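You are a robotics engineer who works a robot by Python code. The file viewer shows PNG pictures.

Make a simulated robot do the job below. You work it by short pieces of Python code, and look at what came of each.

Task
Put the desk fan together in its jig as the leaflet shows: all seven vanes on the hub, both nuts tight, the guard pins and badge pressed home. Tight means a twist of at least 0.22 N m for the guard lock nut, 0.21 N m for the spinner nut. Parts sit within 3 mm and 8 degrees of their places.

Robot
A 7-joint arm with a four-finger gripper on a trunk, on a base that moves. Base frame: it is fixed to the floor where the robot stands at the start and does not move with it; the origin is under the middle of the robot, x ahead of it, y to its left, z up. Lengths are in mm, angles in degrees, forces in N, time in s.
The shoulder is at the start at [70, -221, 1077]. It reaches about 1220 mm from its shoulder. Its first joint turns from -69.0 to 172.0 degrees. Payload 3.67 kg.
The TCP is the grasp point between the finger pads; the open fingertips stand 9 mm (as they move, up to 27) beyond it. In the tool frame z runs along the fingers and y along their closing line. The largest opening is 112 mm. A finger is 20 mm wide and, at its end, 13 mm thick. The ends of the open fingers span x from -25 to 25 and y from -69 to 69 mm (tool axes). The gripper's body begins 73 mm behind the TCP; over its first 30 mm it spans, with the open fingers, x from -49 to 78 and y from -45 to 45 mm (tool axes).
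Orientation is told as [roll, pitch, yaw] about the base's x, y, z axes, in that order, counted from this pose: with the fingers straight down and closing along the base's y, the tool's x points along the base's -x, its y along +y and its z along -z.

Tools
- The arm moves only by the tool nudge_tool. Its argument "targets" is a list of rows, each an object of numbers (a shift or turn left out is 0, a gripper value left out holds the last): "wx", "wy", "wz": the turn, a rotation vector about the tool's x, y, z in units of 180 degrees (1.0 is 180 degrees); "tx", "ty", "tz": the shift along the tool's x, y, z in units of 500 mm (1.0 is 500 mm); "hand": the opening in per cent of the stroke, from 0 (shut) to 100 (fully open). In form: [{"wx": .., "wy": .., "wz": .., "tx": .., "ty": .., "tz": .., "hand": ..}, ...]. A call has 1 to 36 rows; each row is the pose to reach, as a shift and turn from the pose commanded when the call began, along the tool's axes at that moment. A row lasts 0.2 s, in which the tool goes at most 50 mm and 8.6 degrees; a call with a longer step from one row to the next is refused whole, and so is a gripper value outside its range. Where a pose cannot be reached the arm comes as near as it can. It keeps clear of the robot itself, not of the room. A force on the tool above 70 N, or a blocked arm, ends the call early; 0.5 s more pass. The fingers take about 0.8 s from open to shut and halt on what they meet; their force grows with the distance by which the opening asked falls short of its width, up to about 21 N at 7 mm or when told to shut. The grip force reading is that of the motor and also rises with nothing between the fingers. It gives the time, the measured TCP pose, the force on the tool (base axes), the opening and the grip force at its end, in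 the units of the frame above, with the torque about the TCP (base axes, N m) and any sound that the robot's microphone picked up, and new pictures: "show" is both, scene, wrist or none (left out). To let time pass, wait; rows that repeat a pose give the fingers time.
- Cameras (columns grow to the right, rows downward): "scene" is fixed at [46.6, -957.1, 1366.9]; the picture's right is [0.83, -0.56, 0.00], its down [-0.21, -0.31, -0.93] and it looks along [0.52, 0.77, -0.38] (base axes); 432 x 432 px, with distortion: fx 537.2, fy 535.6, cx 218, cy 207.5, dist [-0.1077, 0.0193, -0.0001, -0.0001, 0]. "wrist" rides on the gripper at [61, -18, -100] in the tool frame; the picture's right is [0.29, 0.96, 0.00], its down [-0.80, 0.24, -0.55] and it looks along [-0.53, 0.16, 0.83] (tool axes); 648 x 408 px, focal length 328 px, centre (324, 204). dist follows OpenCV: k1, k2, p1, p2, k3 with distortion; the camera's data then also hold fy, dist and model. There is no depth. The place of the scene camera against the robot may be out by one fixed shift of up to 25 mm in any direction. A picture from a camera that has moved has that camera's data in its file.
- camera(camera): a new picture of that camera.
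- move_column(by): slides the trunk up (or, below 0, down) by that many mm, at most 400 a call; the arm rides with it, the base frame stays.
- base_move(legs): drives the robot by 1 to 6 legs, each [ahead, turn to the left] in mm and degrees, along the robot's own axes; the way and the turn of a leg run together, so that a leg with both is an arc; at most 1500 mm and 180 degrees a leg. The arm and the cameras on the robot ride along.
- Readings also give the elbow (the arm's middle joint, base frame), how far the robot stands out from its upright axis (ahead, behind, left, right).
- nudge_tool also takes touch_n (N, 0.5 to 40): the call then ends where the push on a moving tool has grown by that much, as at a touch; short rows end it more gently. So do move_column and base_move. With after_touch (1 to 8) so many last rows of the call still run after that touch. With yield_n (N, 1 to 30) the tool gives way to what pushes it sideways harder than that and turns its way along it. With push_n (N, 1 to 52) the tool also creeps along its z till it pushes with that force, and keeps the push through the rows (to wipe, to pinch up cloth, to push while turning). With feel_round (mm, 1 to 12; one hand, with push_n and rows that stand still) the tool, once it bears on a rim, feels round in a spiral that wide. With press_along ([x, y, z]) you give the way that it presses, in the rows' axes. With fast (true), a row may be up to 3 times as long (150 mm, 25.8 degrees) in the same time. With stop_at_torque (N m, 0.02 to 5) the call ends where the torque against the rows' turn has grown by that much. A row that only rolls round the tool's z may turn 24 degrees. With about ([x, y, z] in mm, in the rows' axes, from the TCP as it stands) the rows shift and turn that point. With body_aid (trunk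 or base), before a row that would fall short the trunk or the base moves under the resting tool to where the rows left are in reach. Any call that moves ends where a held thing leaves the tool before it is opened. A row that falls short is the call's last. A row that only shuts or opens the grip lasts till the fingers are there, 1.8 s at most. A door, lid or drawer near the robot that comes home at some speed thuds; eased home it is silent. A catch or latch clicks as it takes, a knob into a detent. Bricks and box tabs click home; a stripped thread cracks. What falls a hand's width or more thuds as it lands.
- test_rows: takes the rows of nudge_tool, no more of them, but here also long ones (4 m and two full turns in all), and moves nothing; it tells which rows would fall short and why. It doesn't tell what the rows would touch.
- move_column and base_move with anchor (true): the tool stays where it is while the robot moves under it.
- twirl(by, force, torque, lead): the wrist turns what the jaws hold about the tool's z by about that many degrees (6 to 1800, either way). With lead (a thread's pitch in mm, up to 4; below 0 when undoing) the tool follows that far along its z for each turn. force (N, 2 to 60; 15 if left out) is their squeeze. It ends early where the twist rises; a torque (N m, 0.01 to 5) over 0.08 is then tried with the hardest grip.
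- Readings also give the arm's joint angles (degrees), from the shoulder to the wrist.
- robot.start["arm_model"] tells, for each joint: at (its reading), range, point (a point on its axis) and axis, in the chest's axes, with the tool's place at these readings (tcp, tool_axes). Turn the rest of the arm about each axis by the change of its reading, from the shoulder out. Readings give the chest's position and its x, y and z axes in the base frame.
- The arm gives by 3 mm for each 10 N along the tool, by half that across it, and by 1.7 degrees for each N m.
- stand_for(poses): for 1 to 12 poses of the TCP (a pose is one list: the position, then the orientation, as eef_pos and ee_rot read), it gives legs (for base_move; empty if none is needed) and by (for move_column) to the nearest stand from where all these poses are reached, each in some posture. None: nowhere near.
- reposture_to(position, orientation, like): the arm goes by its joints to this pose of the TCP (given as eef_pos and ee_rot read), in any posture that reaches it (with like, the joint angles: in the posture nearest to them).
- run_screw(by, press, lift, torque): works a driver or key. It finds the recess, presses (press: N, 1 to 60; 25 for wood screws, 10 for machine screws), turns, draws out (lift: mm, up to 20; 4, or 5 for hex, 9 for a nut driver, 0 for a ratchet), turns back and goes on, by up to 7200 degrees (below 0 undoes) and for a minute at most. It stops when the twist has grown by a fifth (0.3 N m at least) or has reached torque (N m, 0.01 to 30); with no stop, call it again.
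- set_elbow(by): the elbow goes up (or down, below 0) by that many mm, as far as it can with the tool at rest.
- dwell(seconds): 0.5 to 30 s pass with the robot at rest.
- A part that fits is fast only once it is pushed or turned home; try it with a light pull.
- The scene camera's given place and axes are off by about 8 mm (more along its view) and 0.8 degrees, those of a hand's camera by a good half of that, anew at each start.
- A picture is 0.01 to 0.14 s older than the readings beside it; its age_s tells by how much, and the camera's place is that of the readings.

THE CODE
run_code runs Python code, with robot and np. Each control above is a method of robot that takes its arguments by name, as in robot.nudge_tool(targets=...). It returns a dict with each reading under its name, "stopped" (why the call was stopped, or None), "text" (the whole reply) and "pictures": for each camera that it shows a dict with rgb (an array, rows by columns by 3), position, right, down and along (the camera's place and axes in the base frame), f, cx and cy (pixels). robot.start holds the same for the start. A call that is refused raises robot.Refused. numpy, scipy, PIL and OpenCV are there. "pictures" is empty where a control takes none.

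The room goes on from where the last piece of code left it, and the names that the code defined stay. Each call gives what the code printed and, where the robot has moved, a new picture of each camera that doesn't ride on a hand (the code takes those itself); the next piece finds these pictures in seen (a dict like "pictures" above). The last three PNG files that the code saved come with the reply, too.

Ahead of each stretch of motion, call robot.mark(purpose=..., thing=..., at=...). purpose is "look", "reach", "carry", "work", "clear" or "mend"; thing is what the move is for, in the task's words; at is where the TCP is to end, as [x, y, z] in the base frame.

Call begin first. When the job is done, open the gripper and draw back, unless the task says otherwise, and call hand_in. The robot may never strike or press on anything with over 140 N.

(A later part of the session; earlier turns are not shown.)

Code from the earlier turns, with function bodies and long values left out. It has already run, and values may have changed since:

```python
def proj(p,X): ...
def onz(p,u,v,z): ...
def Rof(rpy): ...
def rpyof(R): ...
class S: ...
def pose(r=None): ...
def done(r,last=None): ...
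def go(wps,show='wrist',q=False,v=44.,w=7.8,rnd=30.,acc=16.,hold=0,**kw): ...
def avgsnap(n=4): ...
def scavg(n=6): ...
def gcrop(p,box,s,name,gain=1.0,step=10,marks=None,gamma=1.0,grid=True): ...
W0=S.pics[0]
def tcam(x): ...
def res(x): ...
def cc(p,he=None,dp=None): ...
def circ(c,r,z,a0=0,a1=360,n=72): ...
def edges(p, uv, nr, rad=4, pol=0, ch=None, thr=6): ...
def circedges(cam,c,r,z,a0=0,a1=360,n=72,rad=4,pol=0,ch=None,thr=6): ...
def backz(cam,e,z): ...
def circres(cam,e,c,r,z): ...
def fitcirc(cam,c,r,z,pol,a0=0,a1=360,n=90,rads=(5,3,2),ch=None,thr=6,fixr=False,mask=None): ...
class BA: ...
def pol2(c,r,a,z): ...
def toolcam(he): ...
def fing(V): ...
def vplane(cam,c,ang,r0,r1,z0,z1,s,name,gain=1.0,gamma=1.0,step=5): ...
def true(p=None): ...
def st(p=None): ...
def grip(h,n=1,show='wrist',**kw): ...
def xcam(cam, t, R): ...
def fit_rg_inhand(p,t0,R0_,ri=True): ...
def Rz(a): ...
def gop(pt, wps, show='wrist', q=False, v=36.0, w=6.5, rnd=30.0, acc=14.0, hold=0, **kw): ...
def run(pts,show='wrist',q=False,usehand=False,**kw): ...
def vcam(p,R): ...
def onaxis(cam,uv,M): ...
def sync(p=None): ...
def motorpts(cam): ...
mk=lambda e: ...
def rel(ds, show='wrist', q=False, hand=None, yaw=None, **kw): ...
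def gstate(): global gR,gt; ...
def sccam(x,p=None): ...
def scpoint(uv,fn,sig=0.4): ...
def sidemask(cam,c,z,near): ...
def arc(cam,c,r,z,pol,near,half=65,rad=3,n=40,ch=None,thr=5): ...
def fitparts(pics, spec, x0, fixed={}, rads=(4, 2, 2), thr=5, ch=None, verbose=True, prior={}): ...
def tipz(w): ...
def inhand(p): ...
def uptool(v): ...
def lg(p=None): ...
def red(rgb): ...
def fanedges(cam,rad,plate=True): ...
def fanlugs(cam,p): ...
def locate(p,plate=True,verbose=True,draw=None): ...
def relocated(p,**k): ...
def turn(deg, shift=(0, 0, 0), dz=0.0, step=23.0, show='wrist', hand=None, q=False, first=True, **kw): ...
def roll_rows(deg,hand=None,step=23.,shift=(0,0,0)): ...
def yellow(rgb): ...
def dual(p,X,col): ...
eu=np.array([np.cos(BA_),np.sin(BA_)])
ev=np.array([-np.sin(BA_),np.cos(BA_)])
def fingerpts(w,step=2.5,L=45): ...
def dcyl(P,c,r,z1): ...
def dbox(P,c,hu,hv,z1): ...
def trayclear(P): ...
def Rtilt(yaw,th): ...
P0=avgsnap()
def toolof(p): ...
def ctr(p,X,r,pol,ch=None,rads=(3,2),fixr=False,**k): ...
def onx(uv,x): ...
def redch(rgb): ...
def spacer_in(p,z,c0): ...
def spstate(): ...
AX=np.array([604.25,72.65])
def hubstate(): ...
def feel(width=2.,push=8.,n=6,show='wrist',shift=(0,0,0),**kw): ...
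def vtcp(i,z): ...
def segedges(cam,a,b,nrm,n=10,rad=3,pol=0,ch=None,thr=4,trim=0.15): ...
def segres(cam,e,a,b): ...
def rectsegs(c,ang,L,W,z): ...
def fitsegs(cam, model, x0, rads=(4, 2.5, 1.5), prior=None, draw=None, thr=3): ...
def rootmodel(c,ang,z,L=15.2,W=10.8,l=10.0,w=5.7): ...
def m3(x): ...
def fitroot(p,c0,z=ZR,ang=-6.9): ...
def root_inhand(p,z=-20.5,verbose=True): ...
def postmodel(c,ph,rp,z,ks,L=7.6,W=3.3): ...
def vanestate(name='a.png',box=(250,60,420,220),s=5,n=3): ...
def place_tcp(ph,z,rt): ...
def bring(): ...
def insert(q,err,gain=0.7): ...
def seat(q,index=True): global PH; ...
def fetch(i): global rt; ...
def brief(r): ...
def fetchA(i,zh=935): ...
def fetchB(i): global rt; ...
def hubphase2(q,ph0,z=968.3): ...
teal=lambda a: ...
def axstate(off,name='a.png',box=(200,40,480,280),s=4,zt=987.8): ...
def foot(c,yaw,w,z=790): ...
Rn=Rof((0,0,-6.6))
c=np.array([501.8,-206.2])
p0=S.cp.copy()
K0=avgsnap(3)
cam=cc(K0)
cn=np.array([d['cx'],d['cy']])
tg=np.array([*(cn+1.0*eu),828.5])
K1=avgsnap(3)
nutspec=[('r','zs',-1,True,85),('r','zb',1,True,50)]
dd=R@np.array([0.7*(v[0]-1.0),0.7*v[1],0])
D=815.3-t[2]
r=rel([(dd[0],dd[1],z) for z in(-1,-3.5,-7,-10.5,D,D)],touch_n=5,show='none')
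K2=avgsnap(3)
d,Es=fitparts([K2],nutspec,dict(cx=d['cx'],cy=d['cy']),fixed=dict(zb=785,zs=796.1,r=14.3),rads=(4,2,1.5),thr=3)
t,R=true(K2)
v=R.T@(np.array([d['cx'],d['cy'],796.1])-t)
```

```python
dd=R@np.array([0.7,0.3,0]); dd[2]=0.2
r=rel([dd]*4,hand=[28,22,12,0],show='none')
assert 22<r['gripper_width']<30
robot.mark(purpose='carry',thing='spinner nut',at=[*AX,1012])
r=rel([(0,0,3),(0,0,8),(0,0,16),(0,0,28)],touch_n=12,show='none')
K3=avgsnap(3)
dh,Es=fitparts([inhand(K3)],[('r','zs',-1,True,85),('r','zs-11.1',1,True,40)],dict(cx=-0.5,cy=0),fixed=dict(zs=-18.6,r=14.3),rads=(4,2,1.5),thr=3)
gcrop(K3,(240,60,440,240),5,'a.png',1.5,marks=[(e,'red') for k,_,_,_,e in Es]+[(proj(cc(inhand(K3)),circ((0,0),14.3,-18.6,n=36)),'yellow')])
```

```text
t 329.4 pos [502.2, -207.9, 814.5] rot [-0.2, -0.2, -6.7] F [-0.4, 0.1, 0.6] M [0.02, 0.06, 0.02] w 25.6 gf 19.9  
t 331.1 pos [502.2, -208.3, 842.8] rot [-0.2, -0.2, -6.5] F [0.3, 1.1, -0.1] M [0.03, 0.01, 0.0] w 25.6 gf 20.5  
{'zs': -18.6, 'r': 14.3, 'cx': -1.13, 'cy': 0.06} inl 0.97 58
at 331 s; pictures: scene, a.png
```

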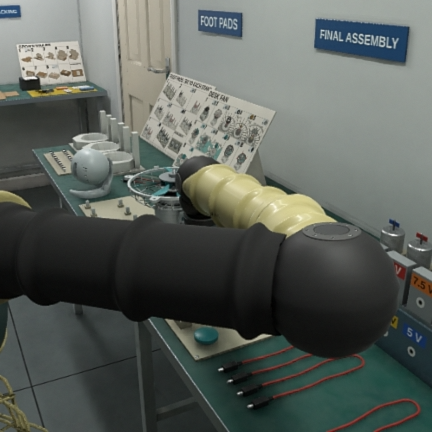

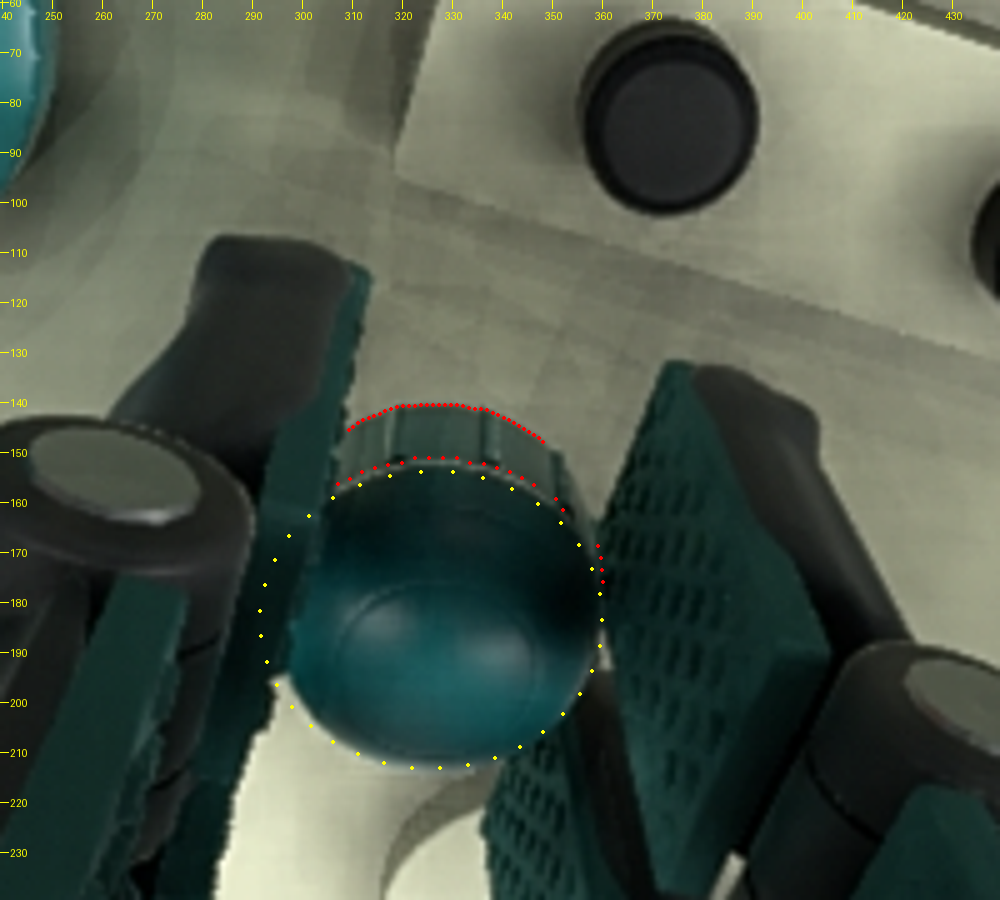

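```python
ps4=scavg()
gcrop(ps4,(140,65,290,215),9,'a.png',1.0,gamma=1.3,grid=False)
gcrop(W0,(260,300,480,408),6,'b.png',1.0,gamma=1.2,grid=False)
```

```text
at 331 s; pictures: a.png, b.png
```

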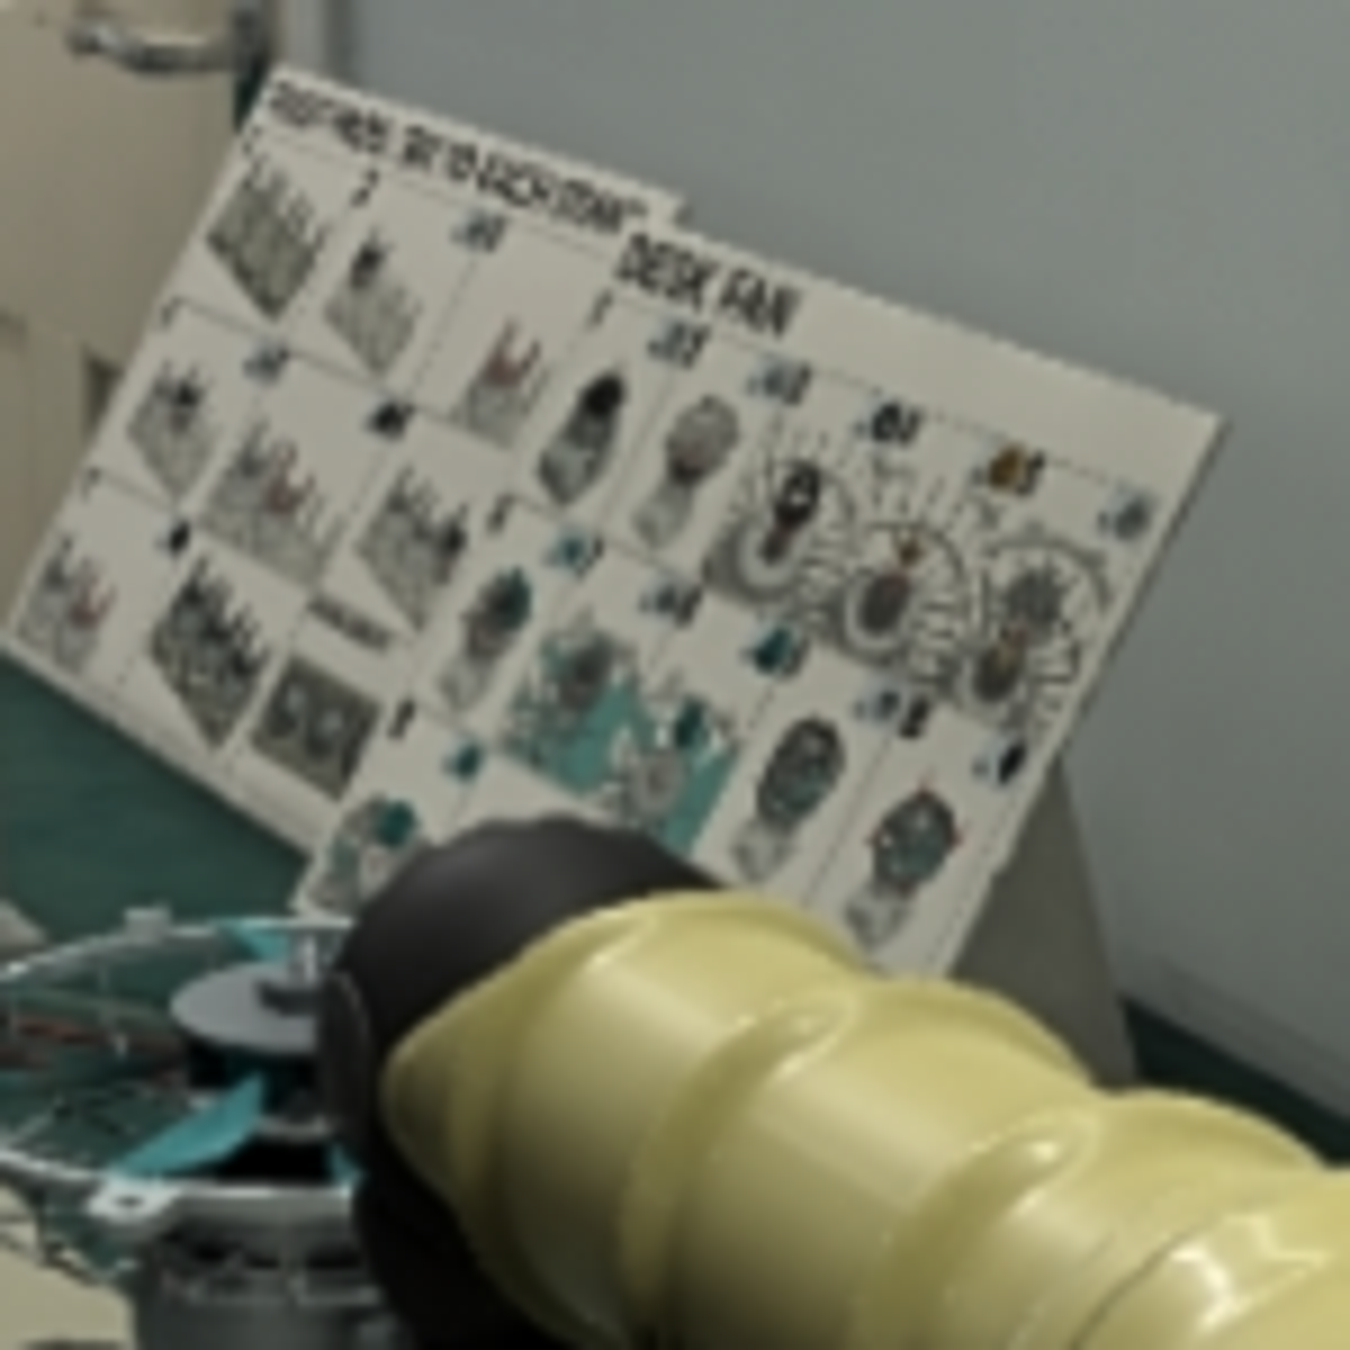

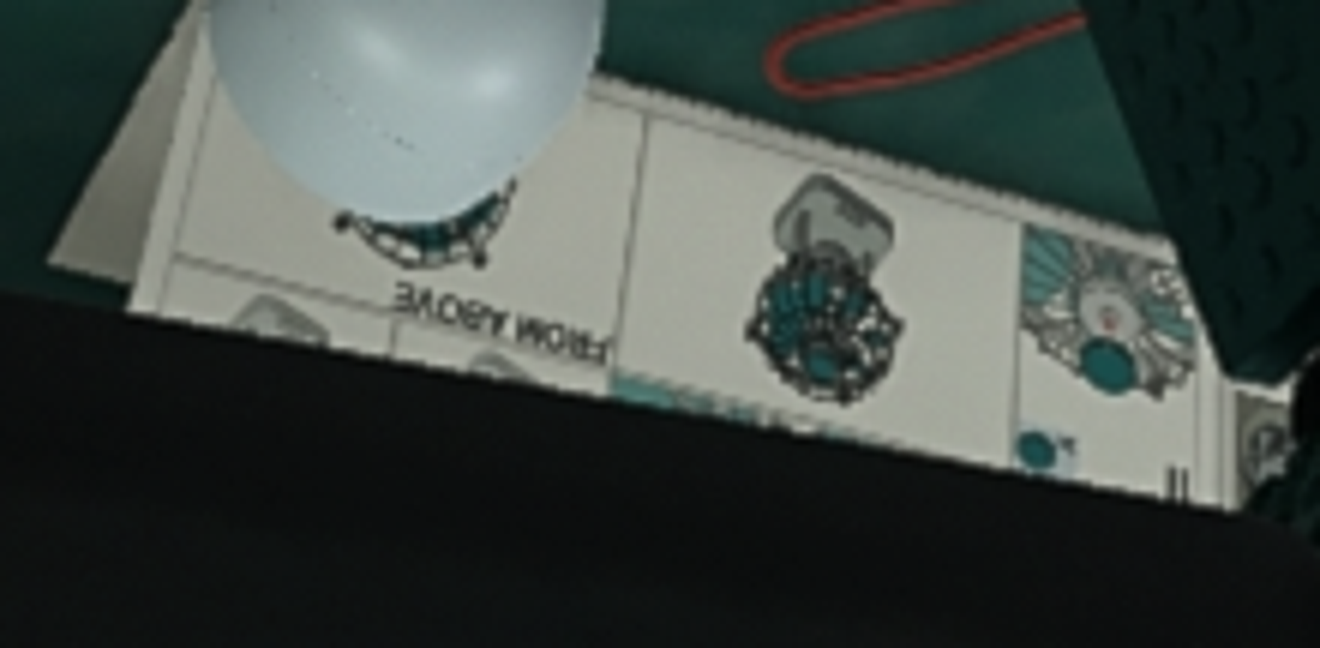

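```python
off=np.array([0.7,0.05,0])
Rj=Rof((0,0,-3)); tg=np.array([*(AX-(Rj@off)[:2]),1035.])
S.cp=0.6*true(K3)[0]+0.4*S.cp; p0=S.cp.copy()
r=go([(p0+[0,0,70],Rn),(np.array([525,-145,1035]),Rn),(tg+[0,0,22],Rj),(tg,Rj)],rnd=26,acc=12,hold=2,show='none')
p,q,err=axstate(off,'b.png',box=(0,0,648,408),s=2.2); K4=p
dx,dy=-0.55*err; dz=1021.0-q['T'][0][2]
r=rel([(dx*.6,dy*.6,dz*.25),(dx,dy,dz*.55),(dx,dy,dz*.85),(dx,dy,dz),(dx,dy,dz)],show='none',touch_n=5)
p,q,err=axstate(off); print(r['joint angles'])
```

```text
t 334.3 pos [607.7, 73.7, 1035.4] rot [-0.1, 0.0, -3.2] F [-0.6, 0.1, -0.5] M [0.0, -0.01, 0.01] w 25.6 gf 20.1  
   tcp [ 607.66   73.1  1035.11] ERR [2.71 0.54] cmd-true [-2.71 -0.54 -0.11]
t 335.6 pos [605.0, 72.7, 1021.0] rot [-0.1, 0.1, -3.4] F [-0.2, -0.2, -0.5] M [-0.06, -0.02, 0.01] w 25.6 gf 20.0  
   tcp [ 605.71   72.24 1021.35] ERR [ 0.76 -0.32] cmd-true [-2.25  0.02 -0.46]
[111.4, 24.2, 85.2, 110.2, 109.7, 87.4, -92.0]
at 336 s; pictures: scene, b.png, a.png
```

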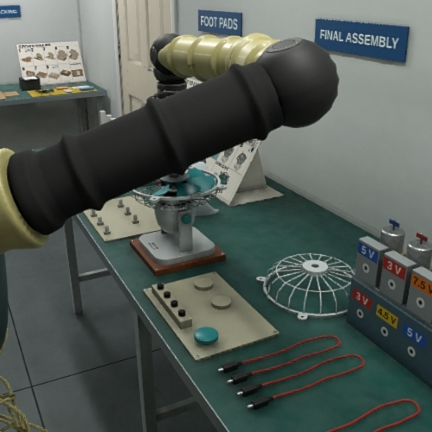

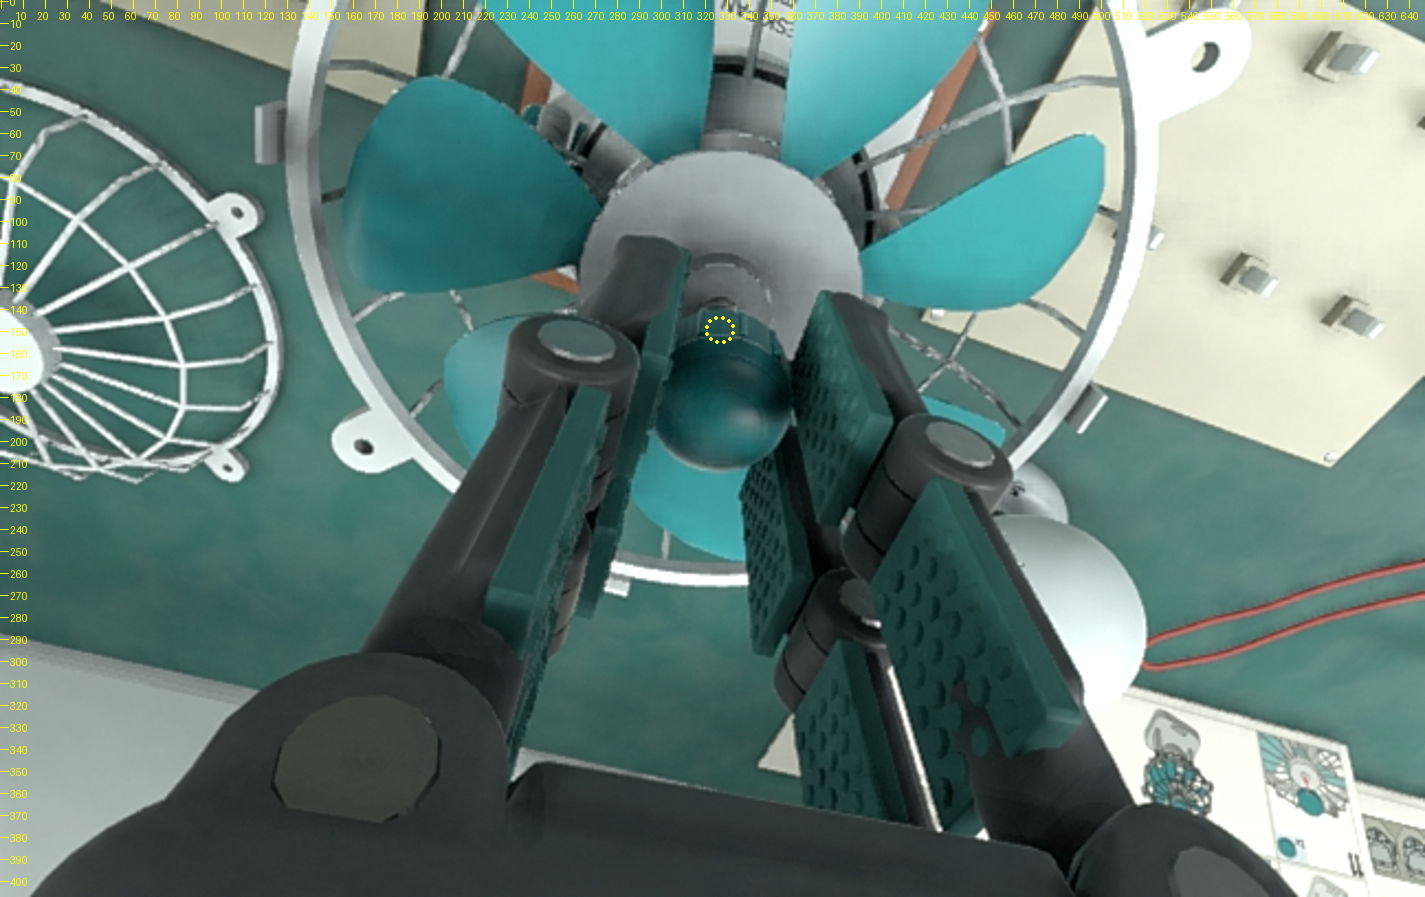

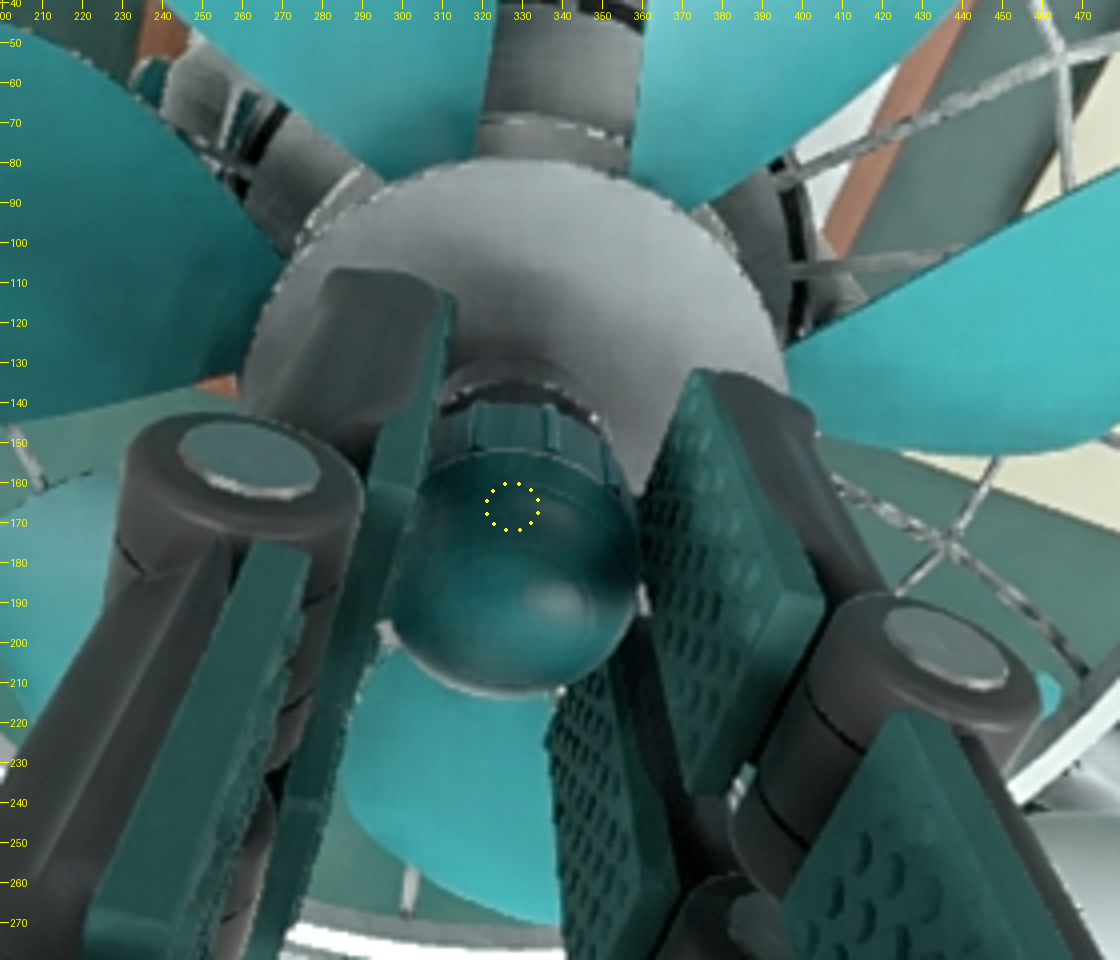

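```python
dx,dy=-0.6*err
r=rel([(dx,dy,z) for z in(-0.8,-2,-3.2,-4.4,-5.6,-6.8,-8,-9.2,-10.4,-11.6)],touch_n=4,show='none')
p,q,err=axstate(off)
```

```text
t 337.4 pos [605.4, 72.8, 1014.3] rot [-0.1, 0.1, -3.4] F [3.1, -2.1, 1.2] M [0.0, -0.06, 0.04] w 25.6 gf 20.4 STOP: stopped in row 6: the force on the tool changed by as much as was asked; the commanded pos
   tcp [ 605.51   72.63 1014.59] ERR [0.56 0.07] cmd-true [-0.11  0.17 -0.29]
at 337 s; pictures: scene, a.png
```

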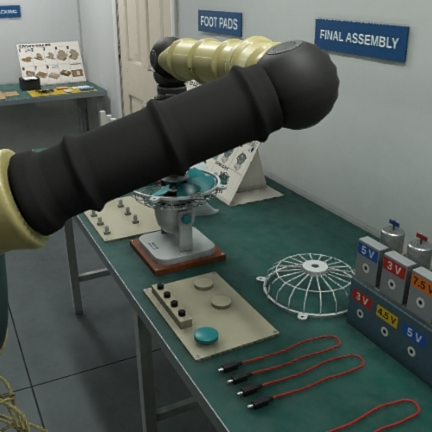

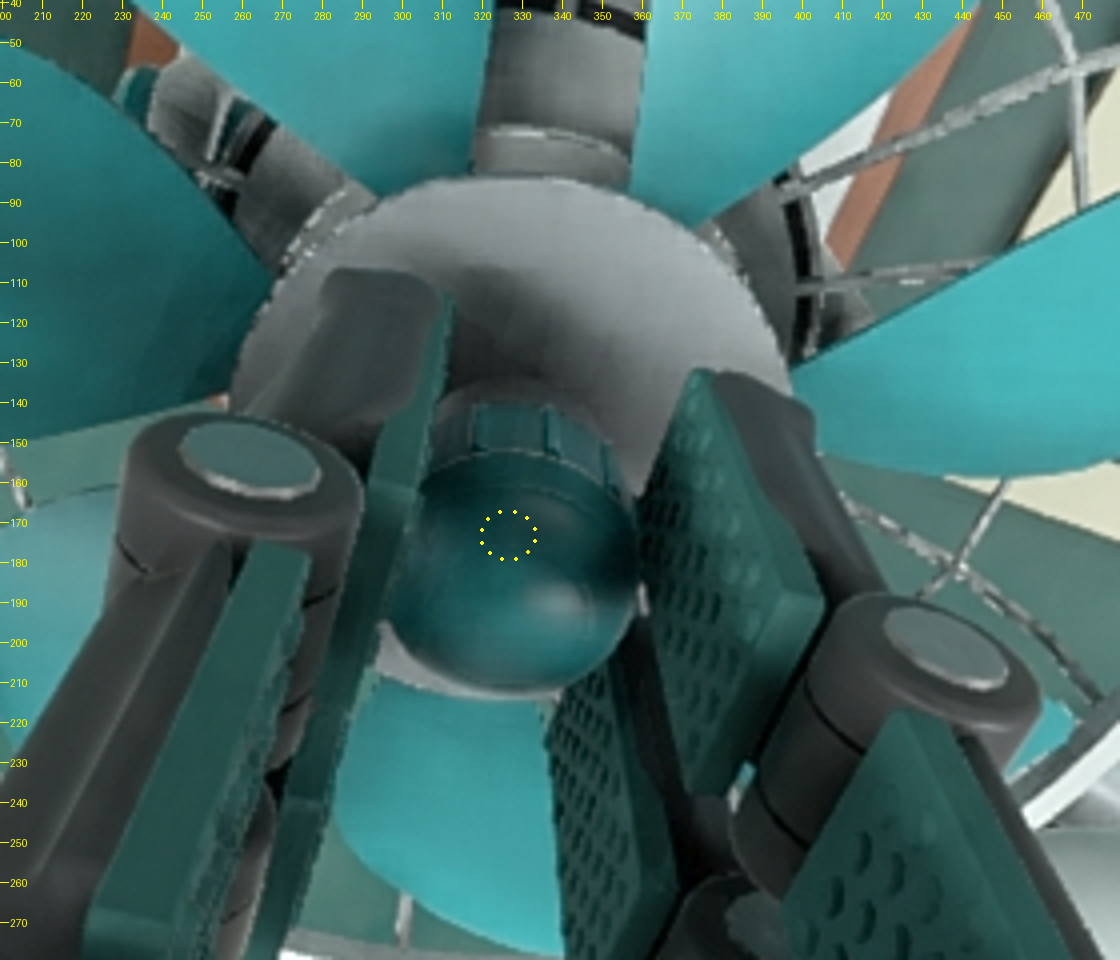

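```python
robot.mark(purpose='work',thing='spinner nut',at=[*AX,1008.5])
z0=q['T'][0][2]; off=np.array([1.2,0,0])
r=turn(222,shift=(0.3,-0.25,0),step=22.5,push_n=4,stop_at_torque=0.15,about=[1.2,0,0],show='none')
print(r['text'][:300]); print(r['joint angles'])
p,q,err=axstate(off); print('drop',z0-q['T'][0][2])
```

```text
t 340.9 pos [602.5, 73.0, 1014.3] rot [-0.1, 0.3, 134.5] F [0.4, -1.9, 5.6] M [-0.04, -0.04, 0.01] w 25.3 gf 20.2  
clock: 340.9
eef_pos: [602.5, 73.0, 1014.3]
ee_rot: [-0.1, 0.3, 134.5]
ft_force: [0.4, -1.9, 5.6]
moment: [-0.04, -0.04, 0.01]
gripper_width: 25.3
grip_force: 20.2
joint angles: [139.5, 13.4, 52.6, 110.8, 133.6, 60.0, 114.0]
elbow: [420.0, -313.2, 1453.3]
joints allow a turn about the tool's z of: [
[139.5, 13.4, 52.6, 110.8, 133.6, 60.0, 114.0]
   tcp [ 603.01   73.51 1013.71] ERR [-0.4   0.01] cmd-true [ 2.69 -0.96  0.59]
drop 0.8799593575723748
at 341 s; pictures: scene, a.png
```

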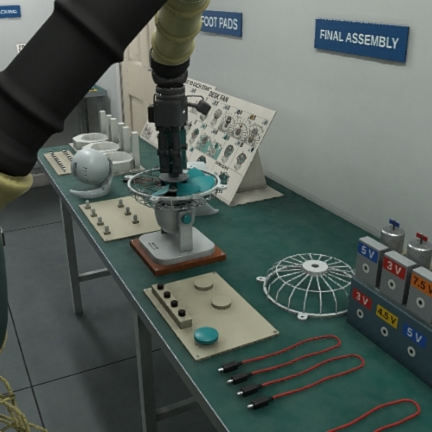

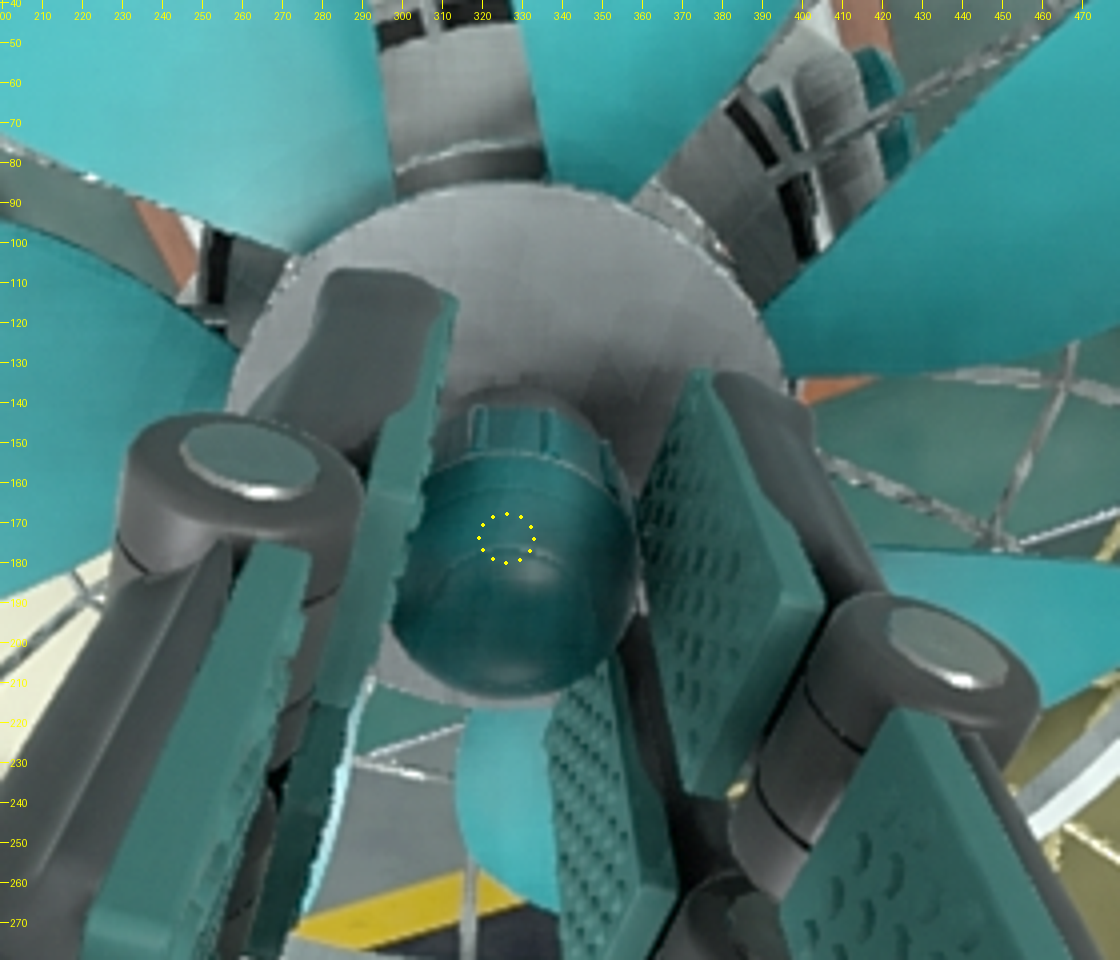

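```python
S.cp,S.cR=pose(); S.cR=Rof((0,0,rpyof(S.cR)[2])); SP1=p; z1=q['T'][0][2]
r=rel([(0,0,z) for z in(0.7,1.4,2.1,2.8,3.2,3.2,3.2)],show='none')
print([l for l in r['text'].split('\n') if 'force' in l])
p,q,err=axstate(off); print('rise',q['T'][0][2]-z1)
```

```text
t 342.5 pos [602.4, 72.9, 1014.3] rot [-0.2, 0.4, 134.9] F [1.9, -1.4, -4.9] M [-0.04, -0.05, 0.02] w 25.3 gf 20.0  
['ft_force: [1.9, -1.4, -4.9]', 'mean force: [2.07, -0.58, -2.4]', 'grip_force: 20.0']
   tcp [ 602.96   73.49 1013.74] ERR [-0.44 -0.01] cmd-true [-0.46 -0.49  3.76]
rise 0.03800643330384901
at 343 s; pictures: scene, a.png
```

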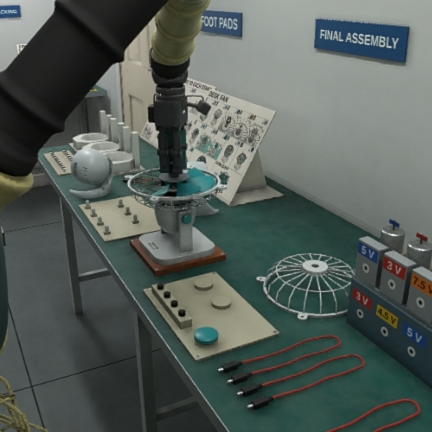

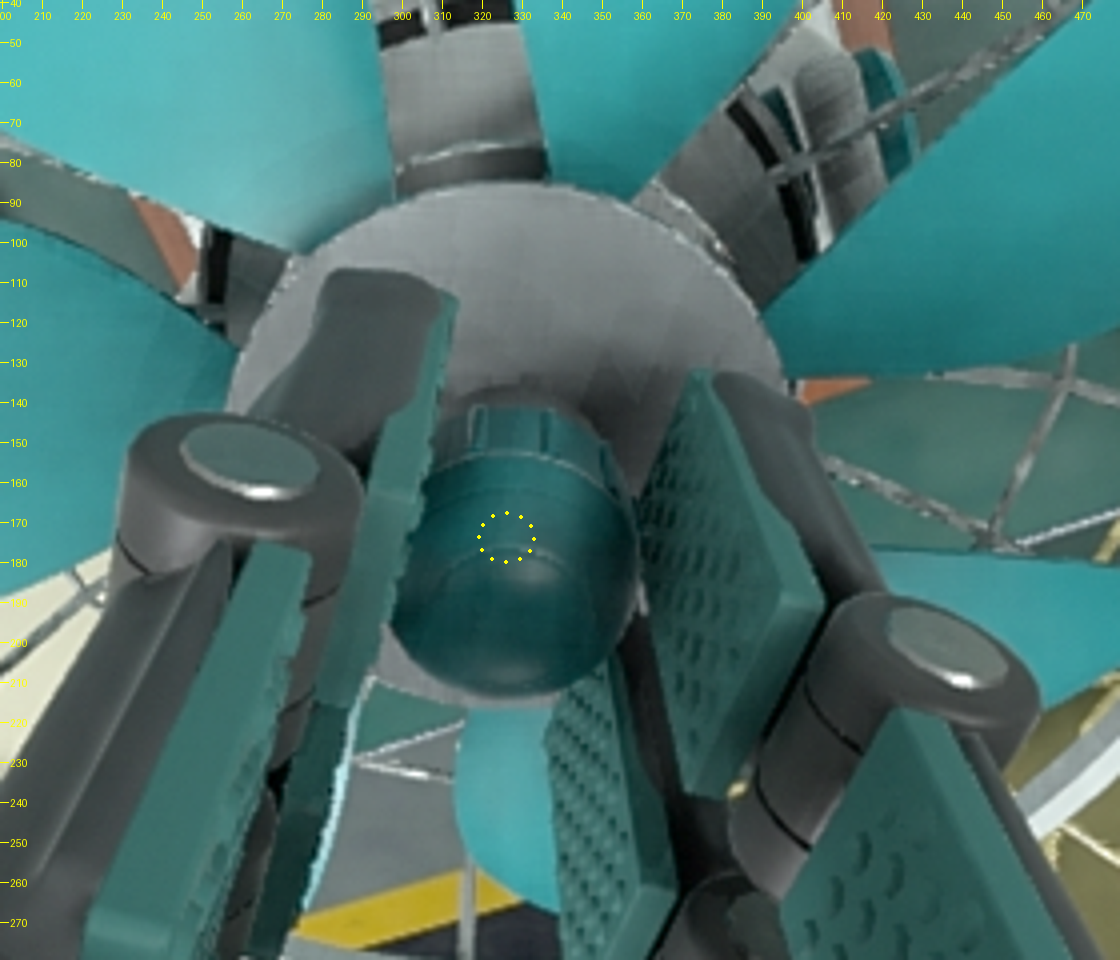

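```python
t=q['T'][0]
r=rel([(0,0,-1.5)]*2,hand=[27,31],show='none')
sh=np.array([*(AX-t[:2]),-1.0])
r=turn(-160,shift=sh,step=23,show='none')
p,q,err=axstate(np.zeros(3),'b.png'); print(r['joint angles'])
if np.linalg.norm(err)<1.6:
    r=robot.twirl(by=1800,force=15,torque=0.30,lead=1.6); done(r); S.cp,S.cR=pose(r); print(r['text'][:700])
    p,q,err=axstate(np.zeros(3),'a.png')
```

```text
t 343.4 pos [604.4, 74.1, 1013.7] rot [-0.2, 0.4, 134.9] F [-0.4, 0.3, -0.1] M [0.03, -0.01, -0.02] w 35.0 gf 0.0  
t 345.5 pos [604.7, 72.8, 1012.2] rot [-0.1, -0.4, -65.1] F [0.5, 0.3, -0.3] M [-0.03, 0.0, 0.0] w 35.0 gf 0.1  
   tcp [ 605.1    72.76 1012.81] ERR [0.85 0.11] cmd-true [-1.31 -0.61  2.19]
[118.0, 23.1, 76.9, 110.5, 113.7, 80.5, -32.6]
clock: 417.1
eef_pos: [604.4, 72.5, 1006.8]
ee_rot: [0.2, -0.9, -154.0]
ft_force: [-0.8, 0.4, 0.2]
mean force: [-0.04, 0.21, 0.02]
moment: [0.01, -0.01, 0.01]
gripper_width: 39.2
grip_force: 0.1
joint angles: [128.3, 19.4, 64.5, 110.4, 122.4, 70.4, 50.8]
elbow: [471.4, -365.0, 1378.1]
trunk travel left (down, up): [-527.0, 313.0]
robot x, y, heading: [-1.9, -0.1, 0.0]
stands out: [677.0, 280.0, 300.0, 447.0]
chest position: [-0.1, 0.3, 1078.4]
chest axes: [[1.0, 0.0, -0.0002], [0.0, 1.0, 0.0002], [0.0002, -0.0002, 1.0]]
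fingers rolled: 1226.0
strokes: 9
stopped: the twist at the wrist rose to the torque asked for
   tcp [ 604.4    72.51 1006.65] ERR [ 0.15 -0.14] cmd-true [ 0.   -0.01  0.15]
at 417 s; pictures: scene, b.png, a.png
```

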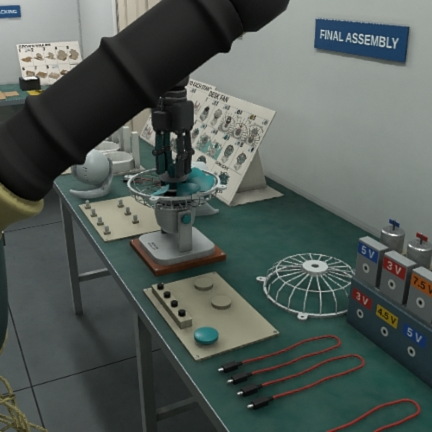

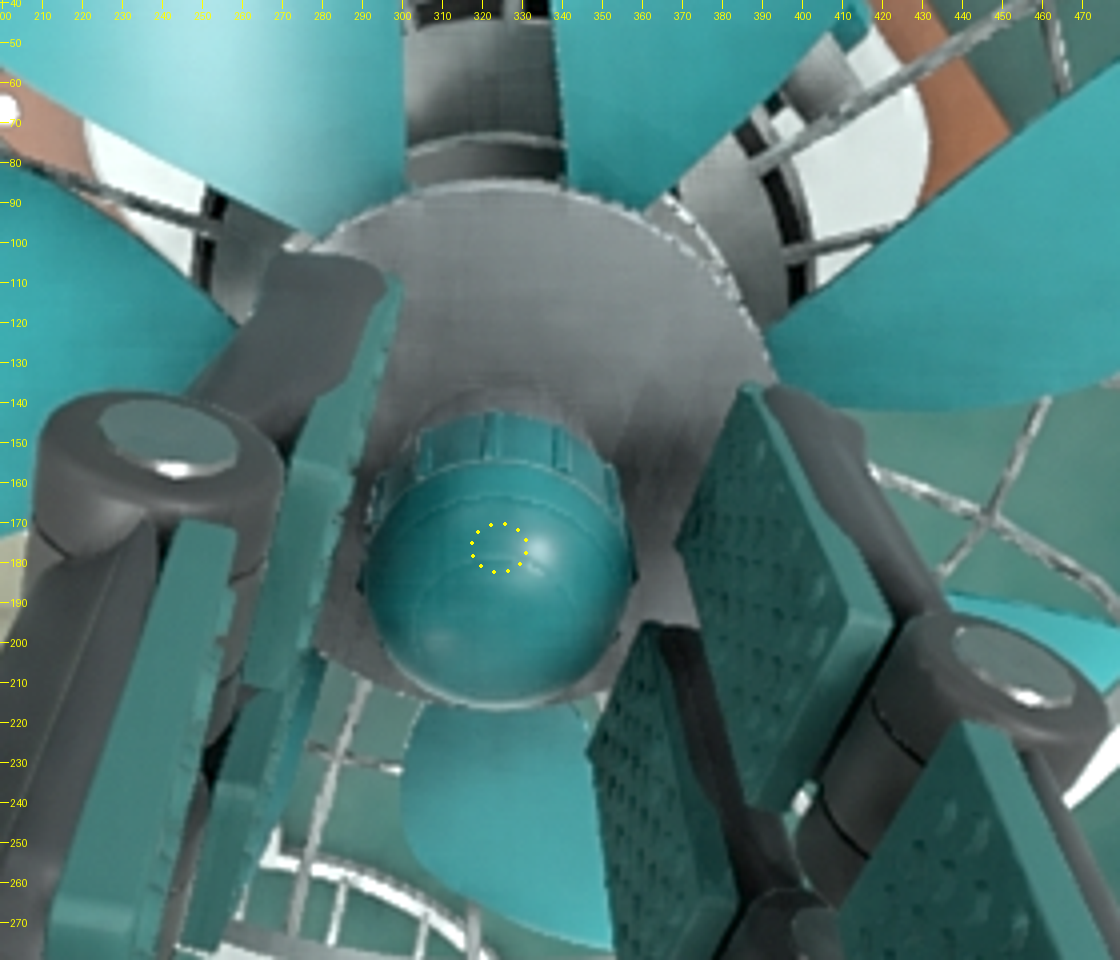

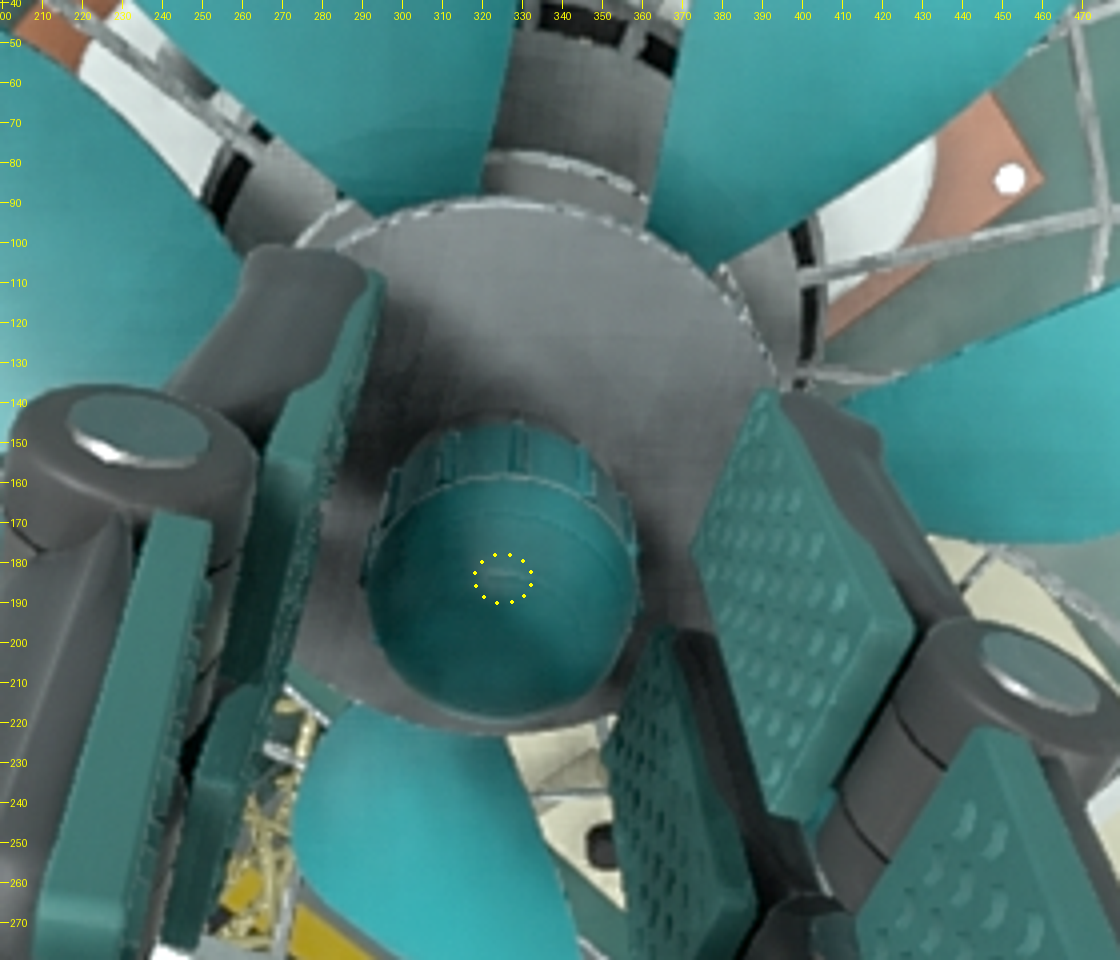

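```python
SP2=p
d,Es=fitparts([q],[('14.3','zs',0,True,85),('14.3','zb',0,True,40),('34','zd',0,True,45)],dict(zs=990,zb=979,zd=971.5),fixed=dict(cx=AX[0],cy=AX[1]),rads=(3,2,1.5),thr=3)
gcrop(p,(0,0,648,408),2.2,'a.png',1.1,marks=[(e,'red') for k,_,_,_,e in Es])
ps5=scavg()
gcrop(ps5,(245,205,400,335),8,'b.png',1.2)
gcrop(K4,(0,20,170,240),5,'c.png',1.1)
```

```text
{'cx': 604.25, 'cy': 72.65, 'zs': 991.88, 'zb': 979.26, 'zd': 970.04} inl 0.57 81
at 417 s; pictures: a.png, b.png, c.png
```

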